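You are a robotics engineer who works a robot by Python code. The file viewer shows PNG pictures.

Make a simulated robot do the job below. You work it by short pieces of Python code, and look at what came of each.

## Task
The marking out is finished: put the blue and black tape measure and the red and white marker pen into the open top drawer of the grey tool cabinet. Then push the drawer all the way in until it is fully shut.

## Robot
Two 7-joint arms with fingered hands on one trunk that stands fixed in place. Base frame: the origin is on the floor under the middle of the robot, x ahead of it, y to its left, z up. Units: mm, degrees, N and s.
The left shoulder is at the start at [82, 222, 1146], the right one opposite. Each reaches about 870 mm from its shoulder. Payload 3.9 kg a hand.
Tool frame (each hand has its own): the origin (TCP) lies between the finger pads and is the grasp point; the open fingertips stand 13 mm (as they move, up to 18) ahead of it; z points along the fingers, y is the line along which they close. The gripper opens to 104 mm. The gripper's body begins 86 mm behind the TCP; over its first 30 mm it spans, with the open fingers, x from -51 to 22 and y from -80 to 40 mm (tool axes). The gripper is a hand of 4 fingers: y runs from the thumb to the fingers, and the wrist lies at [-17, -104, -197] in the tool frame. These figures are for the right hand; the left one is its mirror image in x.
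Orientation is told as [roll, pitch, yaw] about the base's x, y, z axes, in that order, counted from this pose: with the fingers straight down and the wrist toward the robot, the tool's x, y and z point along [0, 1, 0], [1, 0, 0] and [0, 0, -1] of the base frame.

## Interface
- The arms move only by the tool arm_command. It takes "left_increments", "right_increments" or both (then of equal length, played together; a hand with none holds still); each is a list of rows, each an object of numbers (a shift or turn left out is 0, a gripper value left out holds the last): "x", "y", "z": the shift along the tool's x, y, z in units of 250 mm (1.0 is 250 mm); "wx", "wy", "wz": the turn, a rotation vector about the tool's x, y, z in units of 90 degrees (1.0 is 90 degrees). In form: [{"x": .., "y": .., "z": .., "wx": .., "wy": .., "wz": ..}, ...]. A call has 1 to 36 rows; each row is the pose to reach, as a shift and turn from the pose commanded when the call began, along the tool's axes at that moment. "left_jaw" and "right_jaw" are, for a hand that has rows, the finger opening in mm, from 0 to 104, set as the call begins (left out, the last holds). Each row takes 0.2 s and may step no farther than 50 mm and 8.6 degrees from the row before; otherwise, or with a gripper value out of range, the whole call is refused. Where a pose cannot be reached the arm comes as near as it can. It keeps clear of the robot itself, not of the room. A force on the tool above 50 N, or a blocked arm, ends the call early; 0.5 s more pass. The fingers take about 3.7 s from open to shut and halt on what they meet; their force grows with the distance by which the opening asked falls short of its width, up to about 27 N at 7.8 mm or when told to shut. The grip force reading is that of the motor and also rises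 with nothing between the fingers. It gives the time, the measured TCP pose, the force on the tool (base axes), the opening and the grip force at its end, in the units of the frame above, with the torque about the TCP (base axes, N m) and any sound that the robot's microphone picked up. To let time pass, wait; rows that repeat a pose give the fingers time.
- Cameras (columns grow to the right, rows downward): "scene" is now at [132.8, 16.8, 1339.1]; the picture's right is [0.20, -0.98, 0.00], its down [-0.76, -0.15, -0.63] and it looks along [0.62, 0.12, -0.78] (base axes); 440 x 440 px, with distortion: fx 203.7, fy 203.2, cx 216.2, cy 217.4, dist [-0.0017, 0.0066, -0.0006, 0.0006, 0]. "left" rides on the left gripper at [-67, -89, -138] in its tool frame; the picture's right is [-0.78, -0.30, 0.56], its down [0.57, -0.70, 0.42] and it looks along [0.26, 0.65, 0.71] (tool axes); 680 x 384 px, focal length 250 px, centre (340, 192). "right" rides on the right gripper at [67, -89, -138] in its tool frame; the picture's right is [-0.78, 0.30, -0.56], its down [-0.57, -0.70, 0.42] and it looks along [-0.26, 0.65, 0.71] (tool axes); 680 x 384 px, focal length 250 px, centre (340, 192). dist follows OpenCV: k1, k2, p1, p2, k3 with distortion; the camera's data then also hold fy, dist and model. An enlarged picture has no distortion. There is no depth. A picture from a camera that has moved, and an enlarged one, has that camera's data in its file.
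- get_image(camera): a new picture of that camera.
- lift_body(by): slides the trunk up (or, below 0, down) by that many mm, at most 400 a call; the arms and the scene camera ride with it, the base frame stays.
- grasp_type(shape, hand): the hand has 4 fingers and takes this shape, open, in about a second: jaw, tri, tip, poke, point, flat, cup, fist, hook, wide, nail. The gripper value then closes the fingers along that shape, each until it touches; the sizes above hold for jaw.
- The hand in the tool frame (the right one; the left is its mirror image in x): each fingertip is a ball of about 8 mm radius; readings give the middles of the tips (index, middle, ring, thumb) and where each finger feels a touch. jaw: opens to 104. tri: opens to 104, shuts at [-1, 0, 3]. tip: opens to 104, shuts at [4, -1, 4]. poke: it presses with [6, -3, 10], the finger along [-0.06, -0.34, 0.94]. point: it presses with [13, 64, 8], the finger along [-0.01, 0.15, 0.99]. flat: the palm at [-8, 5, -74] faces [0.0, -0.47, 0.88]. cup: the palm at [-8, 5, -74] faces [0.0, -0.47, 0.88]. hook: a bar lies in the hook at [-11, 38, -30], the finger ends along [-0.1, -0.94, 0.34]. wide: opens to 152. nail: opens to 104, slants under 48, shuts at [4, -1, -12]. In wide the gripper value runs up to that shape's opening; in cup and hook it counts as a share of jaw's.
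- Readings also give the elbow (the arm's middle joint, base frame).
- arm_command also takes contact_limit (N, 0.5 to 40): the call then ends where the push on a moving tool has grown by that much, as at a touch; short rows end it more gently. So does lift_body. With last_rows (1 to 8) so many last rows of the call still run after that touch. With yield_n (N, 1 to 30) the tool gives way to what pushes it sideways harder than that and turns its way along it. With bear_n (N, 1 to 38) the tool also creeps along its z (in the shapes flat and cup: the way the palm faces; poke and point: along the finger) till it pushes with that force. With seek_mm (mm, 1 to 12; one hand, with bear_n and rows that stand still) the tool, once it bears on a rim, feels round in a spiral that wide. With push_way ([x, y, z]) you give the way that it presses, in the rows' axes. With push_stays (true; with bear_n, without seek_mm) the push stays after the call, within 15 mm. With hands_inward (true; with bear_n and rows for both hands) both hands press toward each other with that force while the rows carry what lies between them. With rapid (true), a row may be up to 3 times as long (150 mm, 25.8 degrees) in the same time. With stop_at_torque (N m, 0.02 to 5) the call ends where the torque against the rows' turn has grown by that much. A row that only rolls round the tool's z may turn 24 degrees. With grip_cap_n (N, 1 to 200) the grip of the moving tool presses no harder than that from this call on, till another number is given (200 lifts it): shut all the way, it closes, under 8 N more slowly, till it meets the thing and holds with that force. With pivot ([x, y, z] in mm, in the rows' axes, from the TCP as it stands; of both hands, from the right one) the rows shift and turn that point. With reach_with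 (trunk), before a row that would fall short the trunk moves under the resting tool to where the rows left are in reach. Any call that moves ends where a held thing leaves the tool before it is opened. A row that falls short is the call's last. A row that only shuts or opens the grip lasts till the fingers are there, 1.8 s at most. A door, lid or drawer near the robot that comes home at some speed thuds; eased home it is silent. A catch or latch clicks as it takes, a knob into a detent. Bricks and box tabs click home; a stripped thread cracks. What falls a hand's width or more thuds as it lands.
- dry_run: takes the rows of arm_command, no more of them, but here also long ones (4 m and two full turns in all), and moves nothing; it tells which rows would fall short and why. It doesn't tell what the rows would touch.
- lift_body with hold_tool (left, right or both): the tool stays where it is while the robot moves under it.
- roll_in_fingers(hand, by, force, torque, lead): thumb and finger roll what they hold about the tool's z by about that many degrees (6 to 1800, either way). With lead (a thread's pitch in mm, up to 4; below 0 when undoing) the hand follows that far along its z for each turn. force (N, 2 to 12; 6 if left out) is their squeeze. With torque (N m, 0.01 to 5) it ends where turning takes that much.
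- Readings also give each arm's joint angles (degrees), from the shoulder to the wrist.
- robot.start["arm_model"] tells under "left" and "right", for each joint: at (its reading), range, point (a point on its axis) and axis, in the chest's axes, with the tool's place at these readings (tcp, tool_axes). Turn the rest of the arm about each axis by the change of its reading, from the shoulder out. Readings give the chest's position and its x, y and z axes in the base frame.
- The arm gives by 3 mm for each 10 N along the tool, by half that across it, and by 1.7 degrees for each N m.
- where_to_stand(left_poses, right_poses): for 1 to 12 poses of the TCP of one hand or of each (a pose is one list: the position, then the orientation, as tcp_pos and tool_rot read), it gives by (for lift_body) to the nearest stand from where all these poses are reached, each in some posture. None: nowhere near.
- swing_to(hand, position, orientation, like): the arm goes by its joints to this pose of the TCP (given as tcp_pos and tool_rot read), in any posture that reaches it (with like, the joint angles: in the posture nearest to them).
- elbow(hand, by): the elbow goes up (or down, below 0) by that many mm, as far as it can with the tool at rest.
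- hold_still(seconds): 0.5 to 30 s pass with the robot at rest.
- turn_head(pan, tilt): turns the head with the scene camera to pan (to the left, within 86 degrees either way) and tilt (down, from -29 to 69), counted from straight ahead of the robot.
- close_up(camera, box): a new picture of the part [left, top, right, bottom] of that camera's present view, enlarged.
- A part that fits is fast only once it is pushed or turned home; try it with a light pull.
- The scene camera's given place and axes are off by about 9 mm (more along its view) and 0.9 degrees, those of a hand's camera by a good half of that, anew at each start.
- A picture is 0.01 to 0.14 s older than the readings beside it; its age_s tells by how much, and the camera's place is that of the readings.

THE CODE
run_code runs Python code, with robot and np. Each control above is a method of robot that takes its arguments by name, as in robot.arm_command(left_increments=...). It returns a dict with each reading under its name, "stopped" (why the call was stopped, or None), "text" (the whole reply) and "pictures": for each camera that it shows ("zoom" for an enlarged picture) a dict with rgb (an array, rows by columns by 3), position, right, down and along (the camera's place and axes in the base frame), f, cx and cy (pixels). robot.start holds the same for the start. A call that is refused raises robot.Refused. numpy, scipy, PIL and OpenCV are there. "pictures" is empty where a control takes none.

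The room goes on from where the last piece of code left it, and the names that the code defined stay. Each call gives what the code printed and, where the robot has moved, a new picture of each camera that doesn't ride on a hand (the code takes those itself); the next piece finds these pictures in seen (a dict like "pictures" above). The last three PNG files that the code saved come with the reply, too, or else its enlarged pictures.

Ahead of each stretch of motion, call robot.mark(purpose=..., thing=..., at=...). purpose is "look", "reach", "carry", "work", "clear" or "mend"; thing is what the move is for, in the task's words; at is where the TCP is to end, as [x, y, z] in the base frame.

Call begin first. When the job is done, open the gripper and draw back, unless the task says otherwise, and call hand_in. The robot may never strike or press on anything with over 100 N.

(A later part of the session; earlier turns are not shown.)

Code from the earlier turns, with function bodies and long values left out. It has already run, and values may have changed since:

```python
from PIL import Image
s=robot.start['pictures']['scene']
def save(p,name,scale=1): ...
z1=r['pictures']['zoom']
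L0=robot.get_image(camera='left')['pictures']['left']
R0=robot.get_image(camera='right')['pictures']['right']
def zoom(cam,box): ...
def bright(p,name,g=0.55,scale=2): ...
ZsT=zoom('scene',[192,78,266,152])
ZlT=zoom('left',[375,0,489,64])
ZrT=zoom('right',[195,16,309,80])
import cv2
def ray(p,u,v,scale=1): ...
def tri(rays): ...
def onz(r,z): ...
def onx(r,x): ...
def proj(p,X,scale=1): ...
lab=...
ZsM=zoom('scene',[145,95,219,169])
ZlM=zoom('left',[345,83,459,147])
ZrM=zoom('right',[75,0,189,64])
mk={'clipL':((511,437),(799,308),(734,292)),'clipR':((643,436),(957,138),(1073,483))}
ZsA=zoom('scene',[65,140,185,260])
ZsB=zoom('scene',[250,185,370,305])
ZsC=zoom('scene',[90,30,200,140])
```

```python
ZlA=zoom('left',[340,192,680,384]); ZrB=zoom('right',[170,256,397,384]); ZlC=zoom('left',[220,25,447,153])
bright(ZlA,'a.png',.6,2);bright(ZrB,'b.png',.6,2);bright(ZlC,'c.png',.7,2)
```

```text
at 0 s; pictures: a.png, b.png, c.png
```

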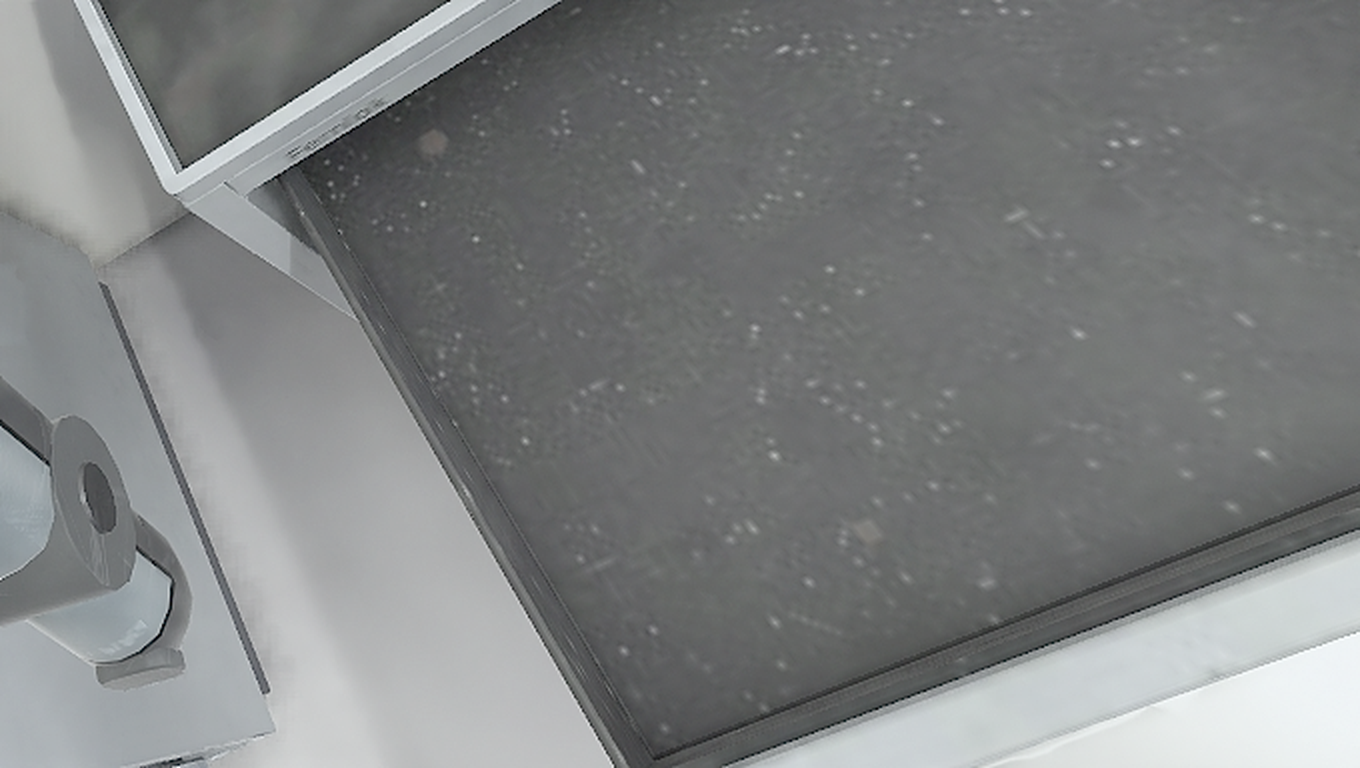

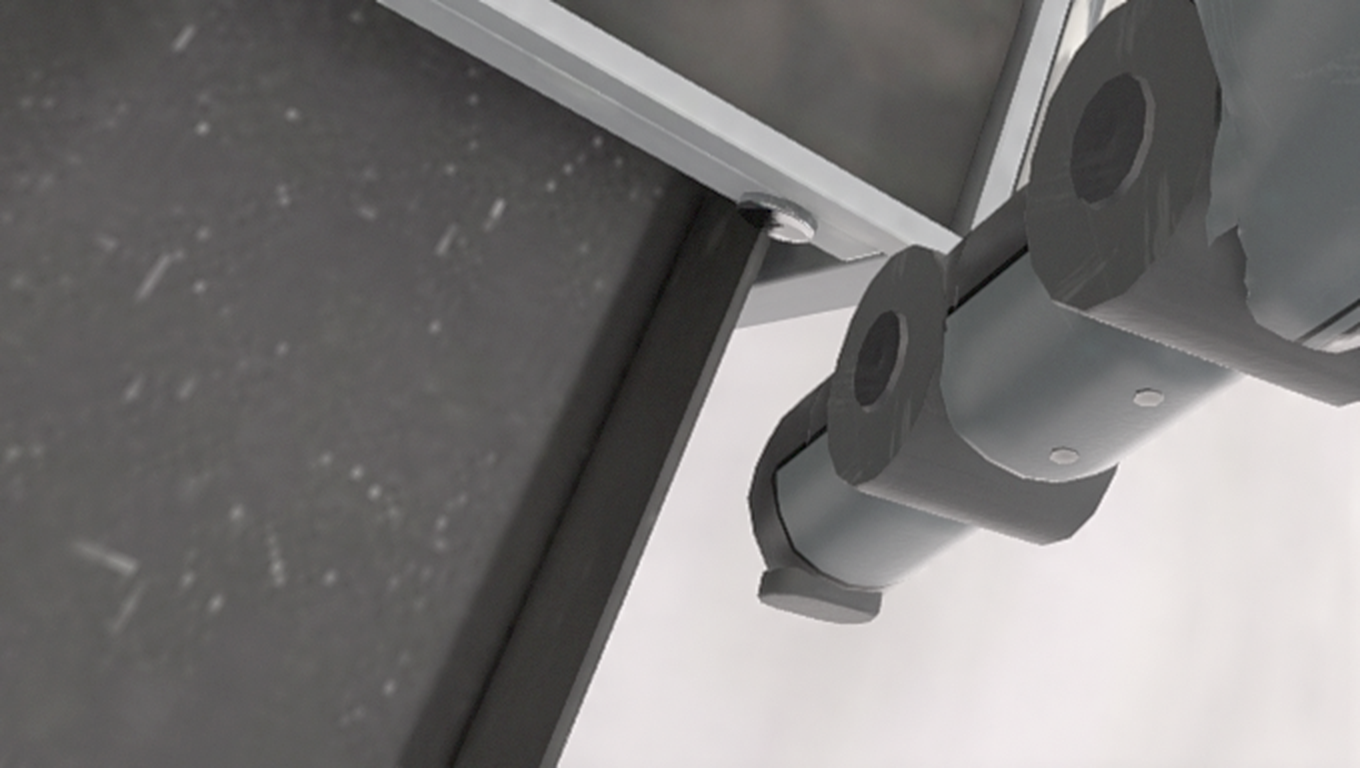

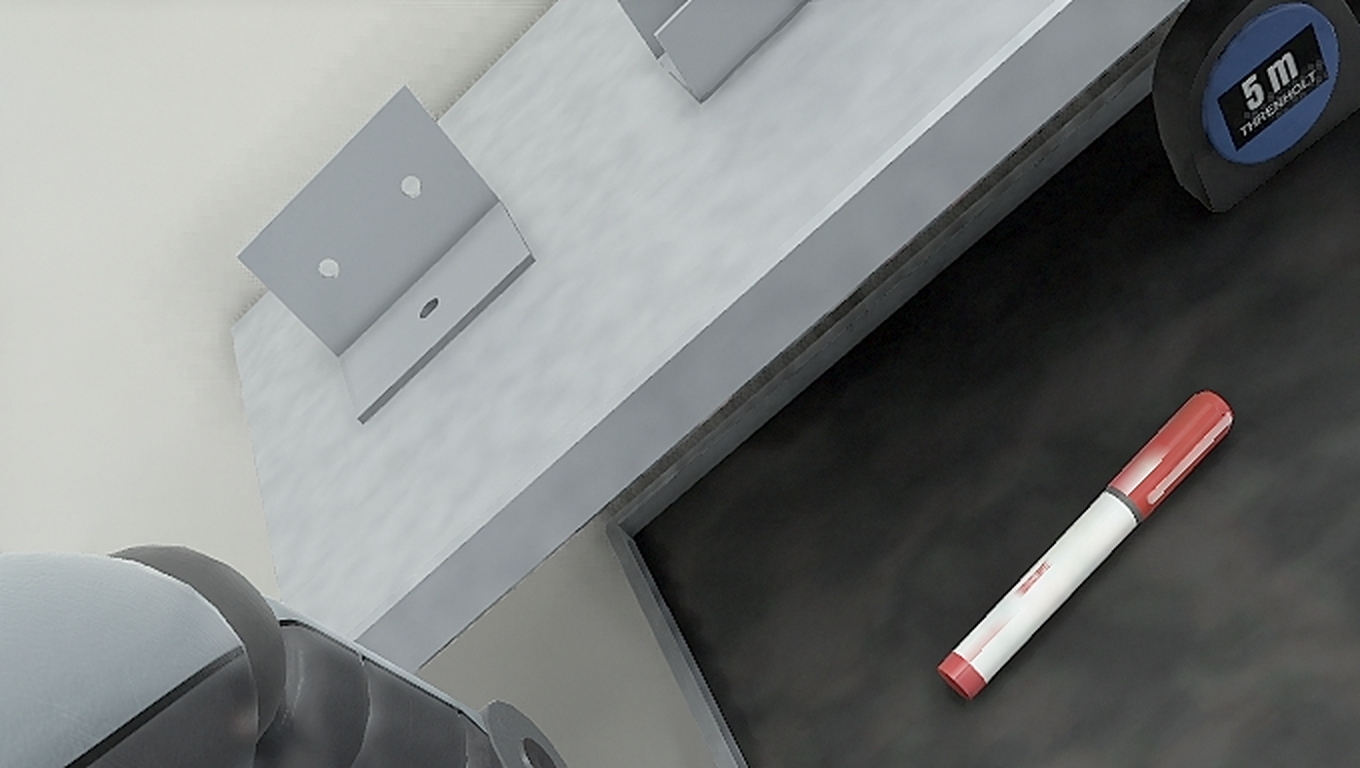

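```python
from scipy.optimize import least_squares
from scipy.spatial.transform import Rotation as Rot
for p in (s,ZsT,ZsM,ZsA,ZsB,ZsC,z1): p['cam']='s'
for p in (L0,ZlT,ZlM,ZlA,ZlC): p['cam']='l'
for p in (R0,ZrT,ZrM,ZrB): p['cam']='r'
obs={}
for k,(a,b,c) in lab.items(): obs['lab'+k]=[(ZsT,*a,2),(ZlT,*b,2),(ZrT,*c,2)]
for k,(a,b,c) in mk.items(): obs[k]=[(ZsM,*a,2),(ZlM,*b,2),(ZrM,*c,2)]
def add(k,p1,a,s1,p2,b,s2): obs[k]=[(p1,*a,s1),(p2,*b,s2)]
for k,a,b in [('rimFLin',(440,191),(178,175)),('d_spot',(785,479),(432,143)),('d_s1',(709,513),(422,204)),('d_s2',(708,568),(476,239)),('railL',(505,297),(246,197)),('frontscr',(622,979),(1218,670))]: add(k,ZsA,a,2.5,ZlA,b,2)
for k,a,b in [('lock',(619,123),(778,222)),('d_r1',(375,298),(497,209)),('d_r2',(262,538),(130,566)),('d_r3',(87,251),(184,38)),('railR',(696,150),(848,260))]: add(k,ZsB,a,2.5,ZrB,b,2)
for k,a,b in [('h1',(519,189),(329,268)),('h2',(632,196),(411,186)),('h3',(563,298),(429,308)),('b1',(445,97),(238,258)),('b2',(675,109),(405,86)),('sh1',(421,322),(361,422)),('sh2',(650,336),(535,260)),('matBL',(740,753),(634,537)),('ch1',(841,261),(656,36)),('sh3',(852,351),(702,101))]: add(k,ZsC,a,2.5,ZlC,b,2)
CORR={'s':np.zeros(6),'l':np.zeros(6),'r':np.zeros(6)}
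def cp(p,C=None):
    c=(C or CORR)[p['cam']]
    M=np.array([p['right'],p['down'],p['along']]).T
    M2=M@Rot.from_rotvec(np.radians(c[3:])).as_matrix()
    q=dict(p); q['position']=p['position']+M@c[:3]; q['right'],q['down'],q['along']=M2.T
    return q
def cray(p,u,v,sc=1): return ray(cp(p),u,v,sc)
def BA(level,extra=None):
    global CORR
    keys=list(obs)
    X0=np.array([tri([cray(*o) for o in obs[k]])[0] for k in keys])
    def res(x,det=False):
        C={'s':x[:6],'l':x[6:12],'r':x[12:18]}; X=dict(zip(keys,x[18:].reshape(-1,3)))
        r=list(x[:6]/[4.5,4.5,7,.52,.52,.52])+list(x[6:12]/[2.7,2.7,4,.3,.3,.3])+list(x[12:18]/[2.7,2.7,4,.3,.3,.3])
        D={}
        for k in keys:
            D[k]=[]
            for p,u,v,sc in obs[k]:
                e=(proj(cp(p,C),X[k],sc)-[u,v]); r+=list(e/2.0); D[k].append(round(float(np.linalg.norm(e)),1))
        for g in level:
            zs=np.array([X[k][2] for k in g]); r+=list((zs-zs.mean())/0.5)
        if extra: r+=extra(X,C)
        return (X,D) if det else np.array(r)
    sol=least_squares(res,np.r_[CORR['s'],CORR['l'],CORR['r'],X0.ravel()],loss='soft_l1',f_scale=2)
    x=sol.x; CORR={'s':x[:6],'l':x[6:12],'r':x[12:18]}
    X,D=res(x,True)
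    for k in keys: print(k,X[k].round(1),D[k])
    print({k:v.round(2) for k,v in CORR.items()})
    return X
level=[['d_spot','d_s1','d_s2','d_r1','d_r2','d_r3'],['railL','railR'],['sh1','sh2','sh3']]
X=BA(level)
```

```text
labTL [ 912.8  145.2 1010.2] [0.7, 0.4, 0.2]
labTR [ 910.8  106.6 1010.3] [0.7, 0.1, 0.4]
labBR [910.9 106.7 987.3] [1.1, 0.4, 0.5]
labBL [912.8 145.2 987.2] [0.3, 0.7, 0.5]
clipL [798.7 251.9 976. ] [0.3, 0.3, 0.1]
clipR [809.3 213.4 975.4] [1.5, 0.5, 0.4]
rimFLin [583.2 430.6 973.7] [0.6, 0.7]
d_spot [584.3 336.3 857.6] [0.8, 0.9]
d_s1 [560.9 356.8 857.6] [0.1, 0.1]
d_s2 [534.2 345.2 857.6] [0.2, 0.2]
railL [574.7 416.  937.7] [0.8, 0.7]
frontscr [328.1 252.9 936.2] [0.4, 0.4]
lock [ 573.7 -188.6  946.8] [0.0, 0.0]
d_r1 [ 566.9 -140.3  857.6] [0.3, 0.2]
d_r2 [ 460.4 -103.3  857.6] [1.1, 0.9]
d_r3 [567.7 -41.4 857.6] [0.7, 0.4]
railR [ 576.9 -215.2  937.5] [1.0, 0.9]
h1 [ 924.7  428.5 1179.8] [0.2, 0.2]
h2 [ 927.   389.4 1179.2] [0.1, 0.1]
h3 [ 901.1  408.9 1156.4] [0.1, 0.1]
b1 [ 925.6  448.4 1202.1] [0.9, 1.0]
b2 [ 929.   370.  1201.7] [1.3, 1.4]
sh1 [ 876.2  448.5 1153.9] [1.9, 2.0]
sh2 [ 877.4  369.3 1153.8] [0.9, 1.1]
matBL [1017.3  428.6  964.3] [0.2, 0.2]
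ch1 [ 877.7  299.7 1177.2] [0.7, 0.7]
sh3 [ 876.6  299.2 1154. ] [0.8, 1.0]
{'s': array([  1.29,  -0.76, -19.6 ,   0.12,   0.32,  -0.28]), 'l': array([ 1.  , -0.03,  4.42, -0.1 , -0.15, -0.12]), 'r': array([-0.59, -0.58, -1.21, -0.13,  0.03,  0.17])}
at 0 s; pictures: none, as the robot has not moved
```

```python
def plane(p,a,b,sc):
    o,d1=cray(p,*a,sc);_,d2=cray(p,*b,sc); n=np.cross(d1,d2);n/=np.linalg.norm(n); return n,n@o
def line_at_y(pls,y):
    A=np.array([[n[0],n[2]] for n,c in pls]);b=np.array([c-n[1]*y for n,c in pls])
    return np.linalg.lstsq(A,b,rcond=None)[0].round(1)
low=[plane(ZsC,(160,502),(1100,576),2.5),plane(ZlC,(418,670),(1190,0),2)]
top=[plane(ZsC,(124,417),(1100,495),2.5),plane(ZlC,(355,641),(1075,0),2)]
for y in (400,250,125): print('shelf low',y,line_at_y(low,y),'top',line_at_y(top,y))
low2=[plane(ZsT,(0,113),(880,187),2),plane(ZrT,(600,0),(1360,657),2)]
print(line_at_y(low2,100))
print('shelf left end',onz(cray(ZsC,122,414,2.5),1154))
print('bracket',[onx(cray(ZsC,*q,2.5),1035) for q in [(770,665),(838,670)]], 'shelf back', onz(cray(ZlC,232,328,2),1154))
# tape
for nm,p,q in [('bl',ZsT,(326,523)),('br',ZsT,(528,547)),('bl',ZlT,(575,719)),('br',ZlT,(889,478)),('bl',ZrT,(436,378)),('br',ZrT,(775,663)),('back l',ZlT,(500,662)),('back r',ZrT,(855,628))]:
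    print(nm,onz(cray(p,*q,2),965))
for nm,p,q in [('front top',ZsT,(437,332)),('blue top',ZsT,(430,351)),('blue bot',ZsT,(420,518)),('blue L',ZsT,(345,428)),('blue R',ZsT,(507,440)),('L',ZsT,(323,470)),('R',ZsT,(535,480))]:
    print(nm,onx(cray(p,*q,2),913))
print('button',tri([cray(ZsT,512,335,2),cray(ZlT,708,215,2),cray(ZrT,875,303,2)]))
print('top back',[onx(cray(ZsT,447,293,2),x) for x in (935,945,950)])
print('top back',[onx(cray(ZlT,510,310,2),x) for x in (935,945,950)])
print('yellow',[onx(cray(ZrT,821,617,2),x) for x in (918,922,926)],[onx(cray(ZrT,875,582,2),x) for x in (936,940,945)])
# marker
print('ring',tri([cray(ZlM,746,317,2),cray(ZrM,722,240,2),cray(ZsM,497,428,2)]))
print('end',tri([cray(ZlM,408,671,2),cray(ZsM,216,432,2)]))
print('cap',tri([cray(ZrM,1125,473,2),cray(ZsM,650,426,2)]))
print('dia',np.linalg.norm(np.array([409-473,607-668]))/2/1489.7*((np.array([785,330,973])-L0['position'])@L0['along']), 61/2/1210.8*((np.array([795,290,973])-cp(ZsM)['position'])@s['along']))
# drawer front
for nm,p,q in [('FL in',ZsA,(97,839)),('FL out',ZsA,(66,882)),('FR in',ZsB,(817,864)),('FR out',ZsB,(829,922))]: print(nm,onz(cray(p,*q,2.5),936))
for z in (936,930,925): print('handle',z,[onz(cray(p,*q,2.5),z) for p,q in [(ZsA,(143,904)),(ZsA,(71,1008)),(ZsB,(716,909)),(ZsB,(735,1048))]])
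print('rim',[onz(cray(p,*q,2.5),973.7) for p,q in [(ZsA,(411,200)),(ZsB,(820,72))]])
print('stamp',tri([cray(s,745,352,2.5),cray(R0,643,360,2)]),onz(cray(s,733,412,2.5),964))
print('left cabinet',[onz(cray(s,190,217,2.5),z) for z in (950,1000,1050,1100)], onz(cray(s,245,710,2.5),0),onz(cray(L0,733,520,2),0),onz(cray(L0,815,745,2),0))
lc=[plane(s,(190,217),(0,325),2.5),plane(L0,(437,560),(432,760),2)]
A=np.array([[n[1],n[2]] for n,c in lc]); print([np.linalg.solve(A,[c-n[0]*x for n,c in lc]) for x in (500,900)])
```

```text
shelf low 400 [ 777.1 1128.3] top [ 774.7 1150.9]
shelf low 250 [ 773.9 1130.2] top [ 775.2 1150.8]
shelf low 125 [ 771.3 1131.7] top [ 775.7 1150.6]
[ 773.1 1130. ]
shelf left end [ 767.3  492.5 1154. ]
bracket [array([1035. ,  415.4,  994.9]), array([1035. ,  384.1,  995.4])] shelf back [1030.1  493.8 1154. ]
bl [918.3 158.3 965. ]
br [916.3  89.6 965. ]
bl [920.6 157.  965. ]
br [916.7  89.8 965. ]
bl [920.5 158.9 965. ]
br [918.3  90.8 965. ]
back l [951.9 156.5 965. ]
back r [940.9  87.2 965. ]
front top [ 913.   123.3 1030.9]
blue top [ 913.   125.2 1025.1]
blue bot [913.  125.7 972.5]
blue L [913.  151.7 999.1]
blue R [ 913.    98.9 1000.3]
L [913.  158.7 984.9]
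R [913.   88.8 988.6]
button (array([ 929.7,  101.6, 1025.5]), [0.2, 0.2, 0.0])
top back [array([ 935. ,  123.8, 1033.8]), array([ 945. ,  125.2, 1029.9]), array([ 950. ,  125.9, 1027.9])]
top back [array([ 935. ,  136.9, 1034.4]), array([ 945. ,  133.4, 1028.5]), array([ 950. ,  131.7, 1025.5])]
yellow [array([918. ,  86.8, 979.1]), array([922. ,  87.9, 976.1]), array([926. ,  89. , 973.2])] [array([936.,  86., 979.]), array([940. ,  87. , 976.1]), array([945. ,  88.4, 972.5])]
ring (array([806.1, 259.3, 974.9]), [0.3, 0.5, 0.7])
end (array([787.9, 343.7, 973.2]), [0.4, 0.4])
cap (array([819.7, 213.7, 973.1]), [0.1, 0.1])
dia 16.3448479472751 18.812604878843675
FL in [340.3 412.6 936. ]
FL out [326.1 411.9 936. ]
FR in [ 342.7 -212.8  936. ]
FR out [ 328.7 -213.1  936. ]
handle 936 [array([323.9, 387.6, 936. ]), array([292. , 386.3, 936. ]), array([ 326.7, -188. ,  936. ]), array([ 294.9, -187.7,  936. ])]
handle 930 [array([326.8, 392.9, 930. ]), array([294.5, 391.6, 930. ]), array([ 329.6, -190.9,  930. ]), array([ 297.4, -190.6,  930. ])]
handle 925 [array([329.3, 397.4, 925. ]), array([296.5, 396.1, 925. ]), array([ 332.1, -193.3,  925. ]), array([ 299.5, -193. ,  925. ])]
rim [array([576.8, 437.5, 973.7]), array([ 578.1, -236. ,  973.7])]
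stamp (array([ 710.9, -114.5, 1035.8]), [0.7, 0.7]) [ 694.6 -120.6  964. ]
left cabinet [array([1168.1,  978. ,  950. ]), array([1038.8,  858.9, 1000. ]), array([ 909.6,  739.7, 1050. ]), array([ 780.3,  620.5, 1100. ])] [474.4 890.5   0. ] [1027.4  853.4    0. ] [443.4 876.8   0. ]
[array([ 847.10430703, 1003.98668096]), array([ 843.76015145, 1006.11665295])]
at 0 s; pictures: none, as the robot has not moved
```

```python
AM=robot.start['arm_model']
R0m=np.array([[0,1,0],[1,0,0],[0,0,-1.]]).T
def rpy2R(r): return Rot.from_euler('xyz',r,degrees=True).as_matrix()@R0m
def R2rpy(R): return Rot.from_matrix(R@R0m.T).as_euler('xyz',degrees=True)
def rot(ax,deg):
    ax=np.array(ax,float); return Rot.from_rotvec(ax/np.linalg.norm(ax)*np.radians(deg)).as_matrix()
def fk(q,hand='left',cz=1142.6):
    m=AM[hand]; R=np.eye(3); t=np.zeros(3); pts=[]
    for i in range(7):
        p=np.array(m['point'][i]); pts.append(R@p+t)
        Ri=rot(m['axis'][i],q[i]-m['at'][i]); t=R@(p-Ri@p)+t; R=R@Ri
    off=np.array([0.2,0.2,cz])
    return R@np.array(m['tcp'])+t+off, R@np.array(m['tool_axes']).T, np.array(pts)+off
def ik(P,R,q0,hand='left',cz=1142.6,w=0.01):
    rg=np.array(AM[hand]['range'])
    q0=np.clip(q0,rg[:,0]+.01,rg[:,1]-.01)
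    def f(q):
        p,Rq,_=fk(q,hand,cz); return np.r_[p-P,Rot.from_matrix(Rq@R.T).as_rotvec()*300,(q-q0)*w]
    so=least_squares(f,q0,bounds=(rg[:,0],rg[:,1]))
    return so.x,np.linalg.norm(so.fun[:6])
def sideR(yaw,tilt,roll):
    B=np.array([[0,0,-1.],[0,1,0],[1,0,0]]).T
    return rot([0,0,1],yaw)@rot([1,0,0],roll)@rot([0,1,0],tilt)@B
WR=np.array([17,-104,-197.]); CAM=np.array([-67,-89,-138.])
q0=np.array(AM['left']['at'])
for yaw in (-8,-13,-18):
  for tilt,roll in ((12,0),(17,10),(20,15)):
    R=sideR(yaw,tilt,roll); P=np.array([925,124,1003.])
    out=[]
    for cz in (1142,1080,1040):
        q,e=ik(P,R,np.array([80,10,0,30,0,-30,0.]),cz=cz); out.append((round(e,1),int(q[3])))
    print(yaw,tilt,roll,'wrist',(P+R@WR).round(),'cam',(P+R@CAM).round(),out,q.round(), robot.where_to_stand(left_poses=[list(P)+list(R2rpy(R))])['text'])
```

```text
-8 12 0 wrist [ 716.   48. 1027.] cam [ 793.   53. 1097.] [(np.float64(17.2), 20), (np.float64(20.1), 10), (np.float64(14.1), 10)] [  87.   -6.   97.   10. -164.  -39.  172.] by: None
-8 17 10 wrist [ 718.   42. 1026.] cam [ 799.   35. 1090.] [(np.float64(20.6), 20), (np.float64(20.0), 8), (np.float64(17.0), 8)] [  86.   -4.   92.    8. -164.  -42.  165.] by: None
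-8 20 15 wrist [ 720.   38. 1026.] cam [ 803.   25. 1086.] [(np.float64(23.2), 20), (np.float64(22.6), 8), (np.float64(19.6), 8)] [  86.   -5.   91.    8. -164.  -43.  161.] by: None
-13 12 0 wrist [ 710.   67. 1027.] cam [ 787.   65. 1097.] [(np.float64(8.1), 20), (np.float64(10.6), 10), (np.float64(4.4), 9)] [  87.   -4.   96.    9. -164.  -34.  172.] by: None
-13 17 10 wrist [ 712.   61. 1026.] cam [ 792.   46. 1090.] [(np.float64(11.1), 20), (np.float64(10.4), 8), (np.float64(7.2), 8)] [  86.   -3.   92.    8. -164.  -37.  165.] by: None
-13 20 15 wrist [ 713.   56. 1026.] cam [ 795.   36. 1086.] [(np.float64(13.4), 20), (np.float64(12.7), 8), (np.float64(9.5), 8)] [  86.   -3.   90.    8. -164.  -38.  160.] by: None
-18 12 0 wrist [ 706.   86. 1027.] cam [ 782.   77. 1097.] [(np.float64(0.4), 20), (np.float64(2.6), 9), (np.float64(0.0), 14)] [ 79.   6. -28.  14. -37. -38. 165.] by: None
-18 17 10 wrist [ 707.   80. 1026.] cam [ 785.   58. 1090.] [(np.float64(2.9), 20), (np.float64(2.1), 8), (np.float64(0.1), 9)] [ 82.   6. -42.  10. -30. -38. 162.] by: None
-18 20 15 wrist [ 708.   75. 1026.] cam [ 788.   48. 1086.] [(np.float64(4.8), 20), (np.float64(4.0), 8), (np.float64(0.8), 8)] [  86.   -2.   90.    8. -164.  -32.  160.] by: None
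at 0 s; pictures: scene
```

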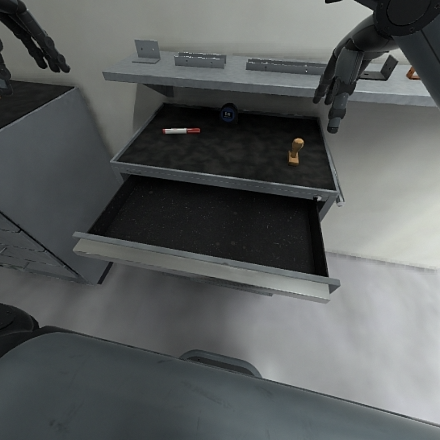

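```python
def wts(P,R,hand='left'):
    r=robot.where_to_stand(**{hand+'_poses':[[float(v) for v in list(P)+list(R2rpy(R))]]}); return r.get('by')
def maxx(R,y,z,lo=820,hi=960,hand='left'):
    b=wts([lo,y,z],R,hand)
    if b is None: return None
    while hi-lo>2.5:
        m=(lo+hi)/2; bb=wts([m,y,z],R,hand)
        if bb is None: hi=m
        else: lo=m;b=bb
    return round(lo),b,(np.array([lo,y,z])+R@WR).round()
import time
t=time.time()
for yaw,tilt,roll in ((-3,12,0),(-13,12,0),(-23,12,0),(-33,12,0),(-13,25,0)):
    print(yaw,tilt,roll,maxx(sideR(yaw,tilt,roll),124,1003),time.time()-t)
for yaw,th in ((-5,35),(-5,45),(-5,55)):
    R=rot([0,0,1],yaw)@rot([0,1,0],-th)@R0m
    print('top',yaw,th,maxx(R,124,1005),time.time()-t)
```

```text
-3 12 0 (862, -100.0, array([ 660.,   30., 1027.])) 1.029496431350708
-13 12 0 (886, -100.0, array([ 671.,   67., 1027.])) 2.119288682937622
-23 12 0 (901, -100.0, array([ 680.,  105., 1027.])) 3.226008892059326
-33 12 0 (908, -100.0, array([ 686.,  144., 1027.])) 4.218572378158569
-13 25 0 (875, -100.0, array([ 670.,   64., 1071.])) 5.240445375442505
top -5 35 (883, 0.0, array([ 687.,  158., 1107.])) 6.319867372512817
top -5 45 (899, -100.0, array([ 688.,  159., 1071.])) 7.281217813491821
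top -5 55 (908, -100.0, array([ 689.,  160., 1033.])) 8.583431482315063
at 0 s; pictures: scene
```

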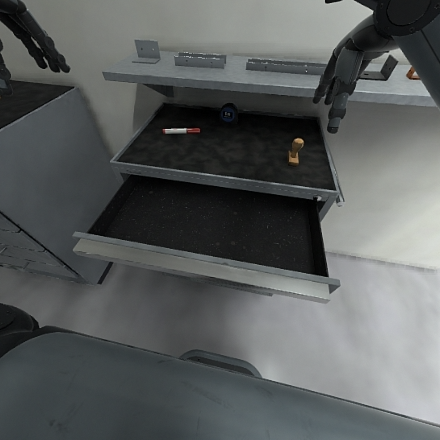

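```python
ST=dict(robot.start)
CMD={h:(np.array(ST[h+'_tcp_pos'],float),rpy2R(ST[h+'_tool_rot'])) for h in ('left','right')}
def row(hand,P,R):
    P0,Ra=CMD[hand]
    d=Ra.T@(np.array(P,float)-P0)/250; w=np.degrees(Rot.from_matrix(Ra.T@R).as_rotvec())/90
    return dict(zip(['x','y','z','wx','wy','wz'],[float(v) for v in np.r_[d,w]]))
R=sideR(-18,12,0)
rows=[row('left',[740,170,1050],R)]+[row('left',[x,124,1008],R) for x in (860,880,900,910,920,930)]
r=robot.dry_run(left_increments=rows); print(r['text']); print(r.keys())
rows=[row('left',[740,170,1150],R)]+[row('left',[x,124,1108],R) for x in (860,880,900,910,920,930)]
r=robot.dry_run(left_increments=rows); print(r['text'])
R=rot([0,0,1],-5)@rot([0,1,0],-50)@R0m
rows=[row('left',[740,170,1150],R)]+[row('left',[x,124,1108],R) for x in (860,880,900,910,920,930,940)]
r=robot.dry_run(left_increments=rows); print(r['text'])
```

```text
left hand would fall short: row 5, 6, 7 (row 5: joint 7 at its end (1 is at the shoulder); short by 6.0 mm and 0.0 degrees; the last pose is in reach with the trunk moved by -50.0 mm; with reach_with the robot looks for a place from which the rows are in reach)
left fingertips at the last pose, as now bent (base frame): [[953.0, 178.0, 1021.0], [950.0, 180.0, 998.0], [941.0, 183.0, 975.0], [912.0, 66.0, 1009.0]]
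dict_keys(['stopped', 'text', 'left hand would fall short', 'left fingertips at the last pose, as now bent (base frame)', 'pictures'])
every row is in reach
left fingertips at the last pose, as now bent (base frame): [[953.0, 178.0, 1121.0], [950.0, 180.0, 1098.0], [941.0, 183.0, 1075.0], [912.0, 66.0, 1109.0]]
left hand would fall short: row 8 (row 8: the arm is stretched; short by 5.0 mm and 0.0 degrees; the last pose is in reach with the trunk moved by -50.0 mm; with reach_with the robot looks for a place from which the rows are in reach)
left fingertips at the last pose, as now bent (base frame): [[979.0, 108.0, 1153.0], [982.0, 131.0, 1153.0], [981.0, 155.0, 1155.0], [902.0, 127.0, 1063.0]]
at 0 s; pictures: scene
```

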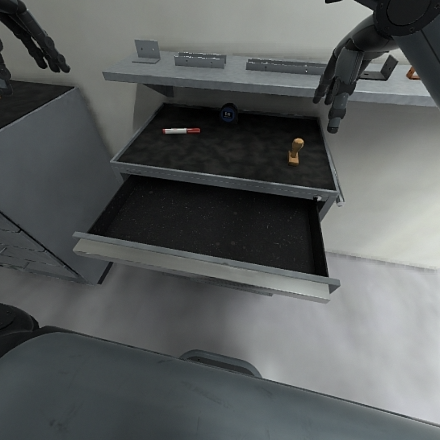

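```python
xs=[900,910,915,920,925,930,935,940]
for dz in (100,130):
  for yaw,tilt,roll in ((-3,12,0),(-8,12,0),(-13,12,0),(-18,12,0),(-23,12,0),(-13,17,10),(-16,17,10),(-18,17,10),(-13,20,0)):
    R=sideR(yaw,tilt,roll)
    rows=[row('left',[740,170,1050+dz],R)]+[row('left',[x,124,1005+dz],R) for x in xs]
    r=robot.dry_run(left_increments=rows); print(dz,yaw,tilt,roll,r['text'].split('\n')[0][:170])
```

```text
100 -3 12 0 left hand would fall short: row 2, 3, 4, 5, 6, 7, 8, 9 (row 2: joint 7 at its end (1 is at the shoulder); short by 5.0 mm and 0.0 degrees; no clear posture reaches the la
100 -8 12 0 left hand would fall short: row 4, 5, 6, 7, 8, 9 (row 4: joint 7 at its end (1 is at the shoulder); short by 6.0 mm and 0.0 degrees; no clear posture reaches the last pos
100 -13 12 0 left hand would fall short: row 6, 7, 8, 9 (row 6: joint 7 at its end (1 is at the shoulder); short by 4.0 mm and 0.0 degrees; no clear posture reaches the last pose from
100 -18 12 0 left hand would fall short: row 8, 9 (row 8: joint 7 at its end (1 is at the shoulder); short by 5.0 mm and 0.0 degrees; no clear posture reaches the last pose from here;
100 -23 12 0 left hand would fall short: row 9 (row 9: joint 7 at its end (1 is at the shoulder); short by 4.0 mm and 0.0 degrees; another posture of the arm reaches the last pose; wi
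100 -13 17 10 left hand would fall short: row 6, 7, 8, 9 (row 6: the arm is stretched; short by 4.0 mm and 0.0 degrees; no clear posture reaches the last pose from here; with reach_wit
100 -16 17 10 left hand would fall short: row 7, 8, 9 (row 7: the arm is stretched; short by 4.0 mm and 0.0 degrees; no clear posture reaches the last pose from here; with reach_with t
100 -18 17 10 left hand would fall short: row 8, 9 (row 8: the arm is stretched; short by 7.0 mm and 0.0 degrees; no clear posture reaches the last pose from here; with reach_with the 
100 -13 20 0 left hand would fall short: row 6, 7, 8, 9 (row 6: the arm is stretched; short by 4.0 mm and 0.0 degrees; no clear posture reaches the last pose from here; with reach_wit
130 -3 12 0 left hand would fall short: row 3, 4, 5, 6, 7, 8, 9 (row 3: joint 7 at its end (1 is at the shoulder); short by 11.0 mm and 0.0 degrees; no clear posture reaches the last
130 -8 12 0 left hand would fall short: row 5, 6, 7, 8, 9 (row 5: joint 7 at its end (1 is at the shoulder); short by 7.0 mm and 0.0 degrees; no clear posture reaches the last pose f
130 -13 12 0 left hand would fall short: row 7, 8, 9 (row 7: joint 7 at its end (1 is at the shoulder); short by 5.0 mm and 0.0 degrees; no clear posture reaches the last pose from he
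130 -18 12 0 left hand would fall short: row 8, 9 (row 8: the arm is stretched; short by 3.0 mm and 0.0 degrees; no clear posture reaches the last pose from here; with reach_with the 
130 -23 12 0 every row is in reach
130 -13 17 10 left hand would fall short: row 6, 7, 8, 9 (row 6: the arm is stretched; short by 4.0 mm and 0.0 degrees; no clear posture reaches the last pose from here; with reach_wit
130 -16 17 10 left hand would fall short: row 7, 8, 9 (row 7: the arm is stretched; short by 4.0 mm and 0.0 degrees; no clear posture reaches the last pose from here; with reach_with t
130 -18 17 10 left hand would fall short: row 8, 9 (row 8: the arm is stretched; short by 4.0 mm and 0.0 degrees; no clear posture reaches the last pose from here; with reach_with the 
130 -13 20 0 left hand would fall short: row 6, 7, 8, 9 (row 6: the arm is stretched; short by 4.0 mm and 0.0 degrees; no clear posture reaches the last pose from here; with reach_wit
at 0 s; pictures: scene
```

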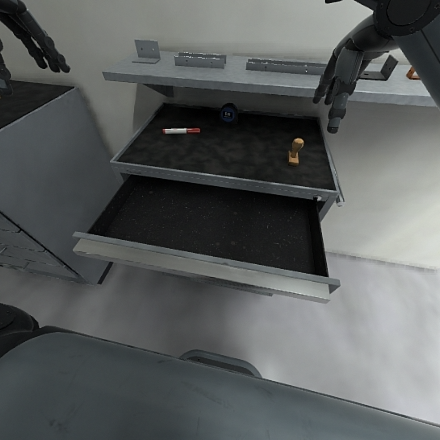

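```python
from scipy.spatial.transform import Slerp
def ike(P,R,q0,ez,hand='left',cz=1142.6,free=False):
    rg=np.array(AM[hand]['range'],float)
    if free: rg[6]=[-400,400]; rg[4]=[-400,400]
    q0=np.clip(q0,rg[:,0]+.01,rg[:,1]-.01)
    def f(q):
        p,Rq,pts=fk(q,hand,cz); return np.r_[p-P,Rot.from_matrix(Rq@R.T).as_rotvec()*300,(q-q0)*.005,(pts[3][2]-ez)*0.05]
    so=least_squares(f,q0,bounds=(rg[:,0],rg[:,1]))
    return so.x,np.linalg.norm(so.fun[:6])
cz=1142.6-80
Rg=sideR(-18,20,10)
print(R2rpy(Rg),Rg@WR,Rg@CAM,np.degrees(Rot.from_matrix(Rg@R0m.T).magnitude()))
P0=np.array([461,395,1151.]);P1=np.array([740,150,1050.]);P2=np.array([928,124,1004.])
sl=Slerp([0,1],Rot.from_matrix([R0m,Rg]))
path=[(P0+(P1-P0)*t,sl(t).as_matrix()) for t in np.linspace(0,1,9)]+[(P1+(P2-P1)*t,Rg) for t in np.linspace(.2,1,5)]
for mode in ('min',1056,1000):
    q=q0.copy(); print(mode)
    for P,R in path:
        q,e=ik(P,R,q,cz=cz) if mode=='min' else ike(P,R,q,mode,cz=cz,free=True)
        pts=fk(q,cz=cz)[2]
        print(P.round(),q.round(),round(e,1),'elbow',pts[3].round(),'wrist',pts[5].round())
Zh=zoom('scene',[290,0,440,150]); bright(Zh,'a.png',.6,2.5)
```

```text
[-70. -10.  72.] [-215.99665407  -46.89462679   32.56285319] [-134.53271848  -68.55929247   93.0299472 ] 92.80787296715306
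min
[ 461.  395. 1151.] [  34.   79.   22.  116.   84. -112.   31.] 0.0 elbow [ 175.  497. 1058.] wrist [ 357.  412. 1348.]
[ 496.  364. 1138.] [  33.   75.   19.  120.   77. -104.   43.] 0.0 elbow [ 183.  493. 1038.] wrist [ 368.  389. 1320.]
[ 531.  334. 1126.] [ 32.  71.  13. 124.  67. -97.  55.] 0.0 elbow [ 192.  486. 1018.] wrist [ 381.  362. 1289.]
[ 566.  303. 1113.] [ 32.  67.   6. 127.  55. -91.  68.] 0.0 elbow [204. 477. 999.] wrist [ 395.  329. 1255.]
[ 600.  272. 1100.] [ 34.  62.  -4. 127.  40. -87.  81.] 0.0 elbow [222. 461. 979.] wrist [ 413.  292. 1220.]
[ 635.  242. 1088.] [ 37.  55. -15. 125.  23. -84.  95.] 0.0 elbow [245. 437. 957.] wrist [ 434.  250. 1184.]
[ 670.  211. 1075.] [ 40.  47. -24. 119.   7. -83. 108.] 0.0 elbow [269. 404. 937.] wrist [ 460.  204. 1149.]
[ 705.  181. 1063.] [ 43.  39. -31. 109.  -8. -81. 121.] 0.0 elbow [291. 364. 922.] wrist [ 490.  155. 1115.]
[ 740.  150. 1050.] [ 48.  31. -37.  97. -20. -81. 136.] 0.0 elbow [313. 321. 918.] wrist [ 524.  102. 1083.]
[ 778.  145. 1041.] [ 52.  28. -38.  86. -20. -75. 138.] 0.0 elbow [326. 305. 929.] wrist [ 562.   97. 1073.]
[ 815.  140. 1032.] [ 56.  26. -40.  75. -20. -70. 141.] 0.0 elbow [340. 285. 943.] wrist [ 600.   92. 1064.]
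[ 853.  134. 1022.] [ 61.  22. -42.  62. -20. -63. 145.] 0.0 elbow [353. 261. 961.] wrist [ 637.   87. 1055.]
[ 890.  129. 1013.] [ 69.  17. -45.  44. -20. -55. 150.] 0.0 elbow [366. 226. 987.] wrist [ 675.   82. 1046.]
[ 928.  124. 1004.] [  87.   11. -106.   16.   30.  -41.  169.] 0.1 elbow [ 374.  167. 1041.] wrist [ 712.   77. 1037.]
1056
[ 461.  395. 1151.] [  34.   79.   22.  116.   84. -112.   31.] 0.0 elbow [ 177.  497. 1056.] wrist [ 357.  412. 1348.]
[ 496.  364. 1138.] [ 29.  81.  19. 120.  81. -99.  44.] 0.0 elbow [ 162.  501. 1056.] wrist [ 368.  389. 1320.]
[ 531.  334. 1126.] [ 26.  82.  14. 124.  74. -88.  58.] 0.0 elbow [ 156.  503. 1056.] wrist [ 381.  362. 1289.]
[ 566.  303. 1113.] [ 28.  83.   4. 127.  63. -79.  74.] 0.0 elbow [ 161.  501. 1056.] wrist [ 395.  329. 1255.]
[ 600.  272. 1100.] [ 34.  82. -11. 129.  49. -74.  93.] 0.0 elbow [ 178.  496. 1056.] wrist [ 413.  292. 1220.]
[ 635.  242. 1088.] [ 44.  79. -29. 127.  34. -72. 112.] 0.0 elbow [ 207.  485. 1056.] wrist [ 434.  250. 1184.]
[ 670.  211. 1075.] [ 55.  73. -47. 122.  20. -74. 131.] 0.0 elbow [ 245.  464. 1056.] wrist [ 460.  204. 1149.]
[ 705.  181. 1063.] [ 64.  65. -61. 114.  10. -79. 148.] 0.0 elbow [ 287.  432. 1056.] wrist [ 490.  155. 1115.]
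[ 740.  150. 1050.] [ 72.  55. -71. 102.   4. -83. 164.] 0.0 elbow [ 326.  387. 1056.] wrist [ 524.  102. 1083.]
[ 778.  145. 1041.] [ 74.  50. -74.  92.   5. -78. 165.] 0.0 elbow [ 340.  365. 1056.] wrist [ 562.   97. 1073.]
[ 815.  140. 1032.] [ 77.  45. -77.  81.   5. -73. 166.] 0.0 elbow [ 354.  339. 1056.] wrist [ 600.   92. 1064.]
[ 853.  134. 1022.] [ 79.  38. -80.  68.   6. -66. 167.] 0.0 elbow [ 366.  306. 1056.] wrist [ 637.   87. 1055.]
[ 890.  129. 1013.] [ 82.  30. -85.  51.   9. -58. 169.] 0.0 elbow [ 377.  262. 1056.] wrist [ 675.   82. 1046.]
[ 928.  124. 1004.] [  90.   14. -116.   23.   37.  -42.  174.] 0.0 elbow [ 378.  179. 1056.] wrist [ 712.   76. 1037.]
1000
[ 461.  395. 1151.] [  37.   75.   21.  116.   81. -115.   31.] 0.2 elbow [ 190.  491. 1047.] wrist [ 356.  412. 1347.]
[ 496.  364. 1138.] [  40.   63.   18.  120.   67. -115.   39.] 0.0 elbow [ 230.  465. 1004.] wrist [ 368.  389. 1320.]
[ 531.  334. 1126.] [  35.   65.   13.  124.   63. -102.   53.] 0.0 elbow [ 212.  473. 1000.] wrist [ 381.  362. 1289.]
[ 566.  303. 1113.] [ 32.  68.   5. 127.  55. -91.  68.] 0.0 elbow [ 204.  477. 1000.] wrist [ 395.  329. 1255.]
[ 600.  272. 1100.] [ 34.  68.  -6. 128.  43. -83.  85.] 0.0 elbow [ 209.  475. 1000.] wrist [ 413.  292. 1220.]
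[ 635.  242. 1088.] [ 39.  66. -20. 126.  29. -79. 103.] 0.0 elbow [ 228.  465. 1000.] wrist [ 434.  250. 1184.]
[ 670.  211. 1075.] [ 46.  63. -34. 121.  15. -79. 121.] 0.0 elbow [ 256.  446. 1000.] wrist [ 460.  204. 1149.]
[ 705.  181. 1063.] [ 54.  56. -47. 112.   4. -81. 138.] 0.0 elbow [ 290.  416. 1000.] wrist [ 490.  155. 1115.]
[ 740.  150. 1050.] [ 60.  48. -57. 100.  -4. -84. 154.] 0.0 elbow [ 324.  374. 1000.] wrist [ 524.  102. 1083.]
[ 778.  145. 1041.] [ 63.  43. -58.  90.  -5. -78. 154.] 0.0 elbow [ 337.  351. 1000.] wrist [ 562.   97. 1073.]
[ 815.  140. 1032.] [ 66.  38. -59.  78.  -6. -73. 155.] 0.0 elbow [ 350.  324. 1000.] wrist [ 600.   92. 1064.]
[ 853.  134. 1022.] [ 68.  31. -59.  65.  -7. -66. 155.] 0.0 elbow [ 361.  290. 1000.] wrist [ 637.   87. 1055.]
[ 890.  129. 1013.] [ 71.  21. -54.  46. -12. -57. 154.] 0.0 elbow [ 369.  239. 1000.] wrist [ 675.   82. 1046.]
[ 928.  124. 1004.] [  88.    5. -147.    7.   71.  -35.  168.] 0.3 elbow [ 368.  152. 1024.] wrist [ 712.   77. 1037.]
at 0 s; pictures: a.png
```

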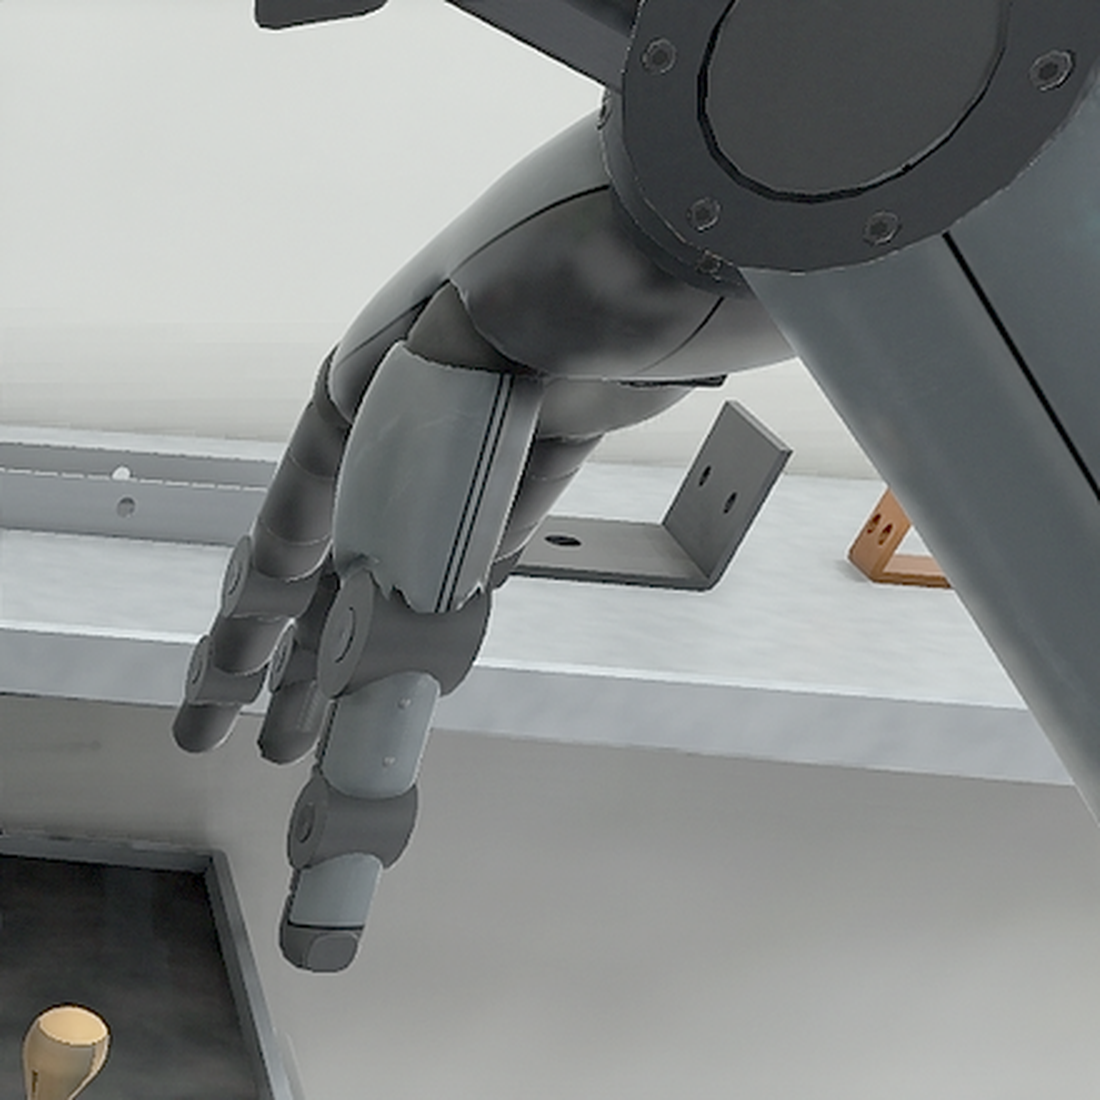

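```python
Ppre=np.array([722,150,1125.])
ql,e=ike(Ppre,Rg,np.array([68,55,-65,102,2,-83,160.]),1122)
print(ql.round(1),e)
for t in np.linspace(0,1,11):
    p,R,pts=fk(q0+(ql-q0)*t); print(p.round(),'tip',(p+R@[-12,68,8]).round(),'elbow',pts[3].round(),'wrist',pts[5].round(),'cam',(p+R@CAM).round())
```

```text
[ 67.6  55.3 -68.2 106.3   2.  -85.8 162.7] 4.839624614843001e-05
[ 460.  394. 1233.] tip [ 528.  382. 1225.] elbow [ 175.  497. 1139.] wrist [ 356.  411. 1429.] cam [ 371.  327. 1371.]
[ 500.  387. 1214.] tip [ 569.  390. 1207.] elbow [ 191.  491. 1132.] wrist [ 390.  398. 1408.] cam [ 425.  314. 1357.]
[ 539.  376. 1195.] tip [ 606.  393. 1190.] elbow [ 207.  484. 1127.] wrist [ 422.  378. 1385.] cam [ 476.  301. 1342.]
[ 576.  363. 1178.] tip [ 639.  393. 1174.] elbow [ 223.  476. 1122.] wrist [ 450.  352. 1362.] cam [ 520.  285. 1326.]
[ 611.  347. 1162.] tip [ 668.  387. 1162.] elbow [ 239.  466. 1119.] wrist [ 474.  322. 1337.] cam [ 557.  266. 1311.]
[ 643.  327. 1150.] tip [ 693.  375. 1154.] elbow [ 254.  456. 1116.] wrist [ 493.  287. 1311.] cam [ 586.  244. 1296.]
[ 671.  303. 1141.] tip [ 715.  356. 1149.] elbow [ 269.  444. 1115.] wrist [ 507.  250. 1284.] cam [ 605.  217. 1282.]
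[ 693.  273. 1135.] tip [ 732.  330. 1147.] elbow [ 283.  432. 1115.] wrist [ 515.  211. 1255.] cam [ 615.  186. 1268.]
[ 710.  237. 1131.] tip [ 744.  296. 1147.] elbow [ 296.  420. 1116.] wrist [ 518.  173. 1225.] cam [ 615.  152. 1254.]
[ 720.  196. 1129.] tip [ 752.  255. 1147.] elbow [ 308.  407. 1119.] wrist [ 515.  136. 1192.] cam [ 605.  116. 1238.]
[ 722.  150. 1125.] tip [ 753.  209. 1145.] elbow [ 319.  394. 1122.] wrist [ 506.  102. 1158.] cam [ 587.   81. 1218.]
at 0 s; pictures: none, as the robot has not moved
```

```python
def upd(r):
    for k,v in r.items():
        if k!='pictures': ST[k]=v
    for h in ('left','right'):
        if h+'_tcp_pos' in r: CMD[h]=(np.array(r[h+'_tcp_pos'],float),rpy2R(r[h+'_tool_rot']))
    return r
def show(r,h='left'):
    o='right' if h=='left' else 'left'
    print('\n'.join(l for l in r['text'].split('\n') if not l.startswith(o+'_') and not l.startswith('chest axes') and not l.startswith('head')))
def img(c):
    p=robot.get_image(camera=c)['pictures'][c]; p['cam']=c[0]; return p
def zoom(c,box):
    p=robot.close_up(camera=c,box=[int(b) for b in box])['pictures']['zoom']; p['cam']=c[0]; return p
fl=lambda a:[float(v) for v in a]
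Ppre=np.array([708,150,1125.])
ql,e=ike(Ppre,Rg,ql,1118)
robot.mark(purpose='reach',thing='blue and black tape measure',at=[927,124,1004])
r=upd(robot.swing_to(hand='left',position=fl(Ppre),orientation=fl(R2rpy(Rg)),like=fl(ql))); show(r)
if not r['stopped'] and r['left_elbow'][2]>1095:
    r=upd(robot.lift_body(by=-80)); show(r)
L1=img('left');R1=img('right');S1=img('scene')
bright(L1,'a.png',.7,2);bright(R1,'b.png',.7,2);bright(S1,'c.png',.7,2.5)
```

```text
time_s: 5.5
left_tcp_pos: [708.6, 150.0, 1125.5]
left_tool_rot: [-70.2, -10.0, 71.9]
left_force: [0.9, 0.0, -0.4]
left_torque: [-0.01, 0.02, 0.01]
left_finger_gap: 103.7
left_gripper_force: 0.1
left_shape: jaw
left_fingertips: [[-12.3, 59.2, 3.6], [10.7, 59.2, 4.1], [34.4, 59.4, -0.1], [0.1, -59.7, 0.7]]
left_joint angles: [99.6, 62.3, -87.7, 104.9, -154.3, 81.6, -13.4]
left_elbow: [310.7, 379.0, 1254.4]
trunk travel left (down, up): [-595.0, 345.0]
chest position: [0.2, 0.2, 1142.5]
time_s: 7.0
left_tcp_pos: [707.0, 148.6, 1045.6]
left_tool_rot: [-70.2, -9.9, 71.9]
left_force: [0.2, 0.0, 0.2]
left_torque: [-0.02, 0.0, 0.01]
left_finger_gap: 103.7
left_gripper_force: 0.0
left_shape: jaw
left_fingertips: [[-12.3, 59.2, 3.6], [10.7, 59.2, 4.1], [34.4, 59.4, -0.1], [0.1, -59.7, 0.7]]
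left_joint angles: [99.9, 62.2, -88.2, 104.9, -154.2, 81.5, -13.0]
left_elbow: [308.6, 380.1, 1177.6]
trunk travel left (down, up): [-515.0, 425.0]
chest position: [0.3, 0.7, 1063.4]
at 7 s; pictures: scene, a.png, b.png, c.png
```

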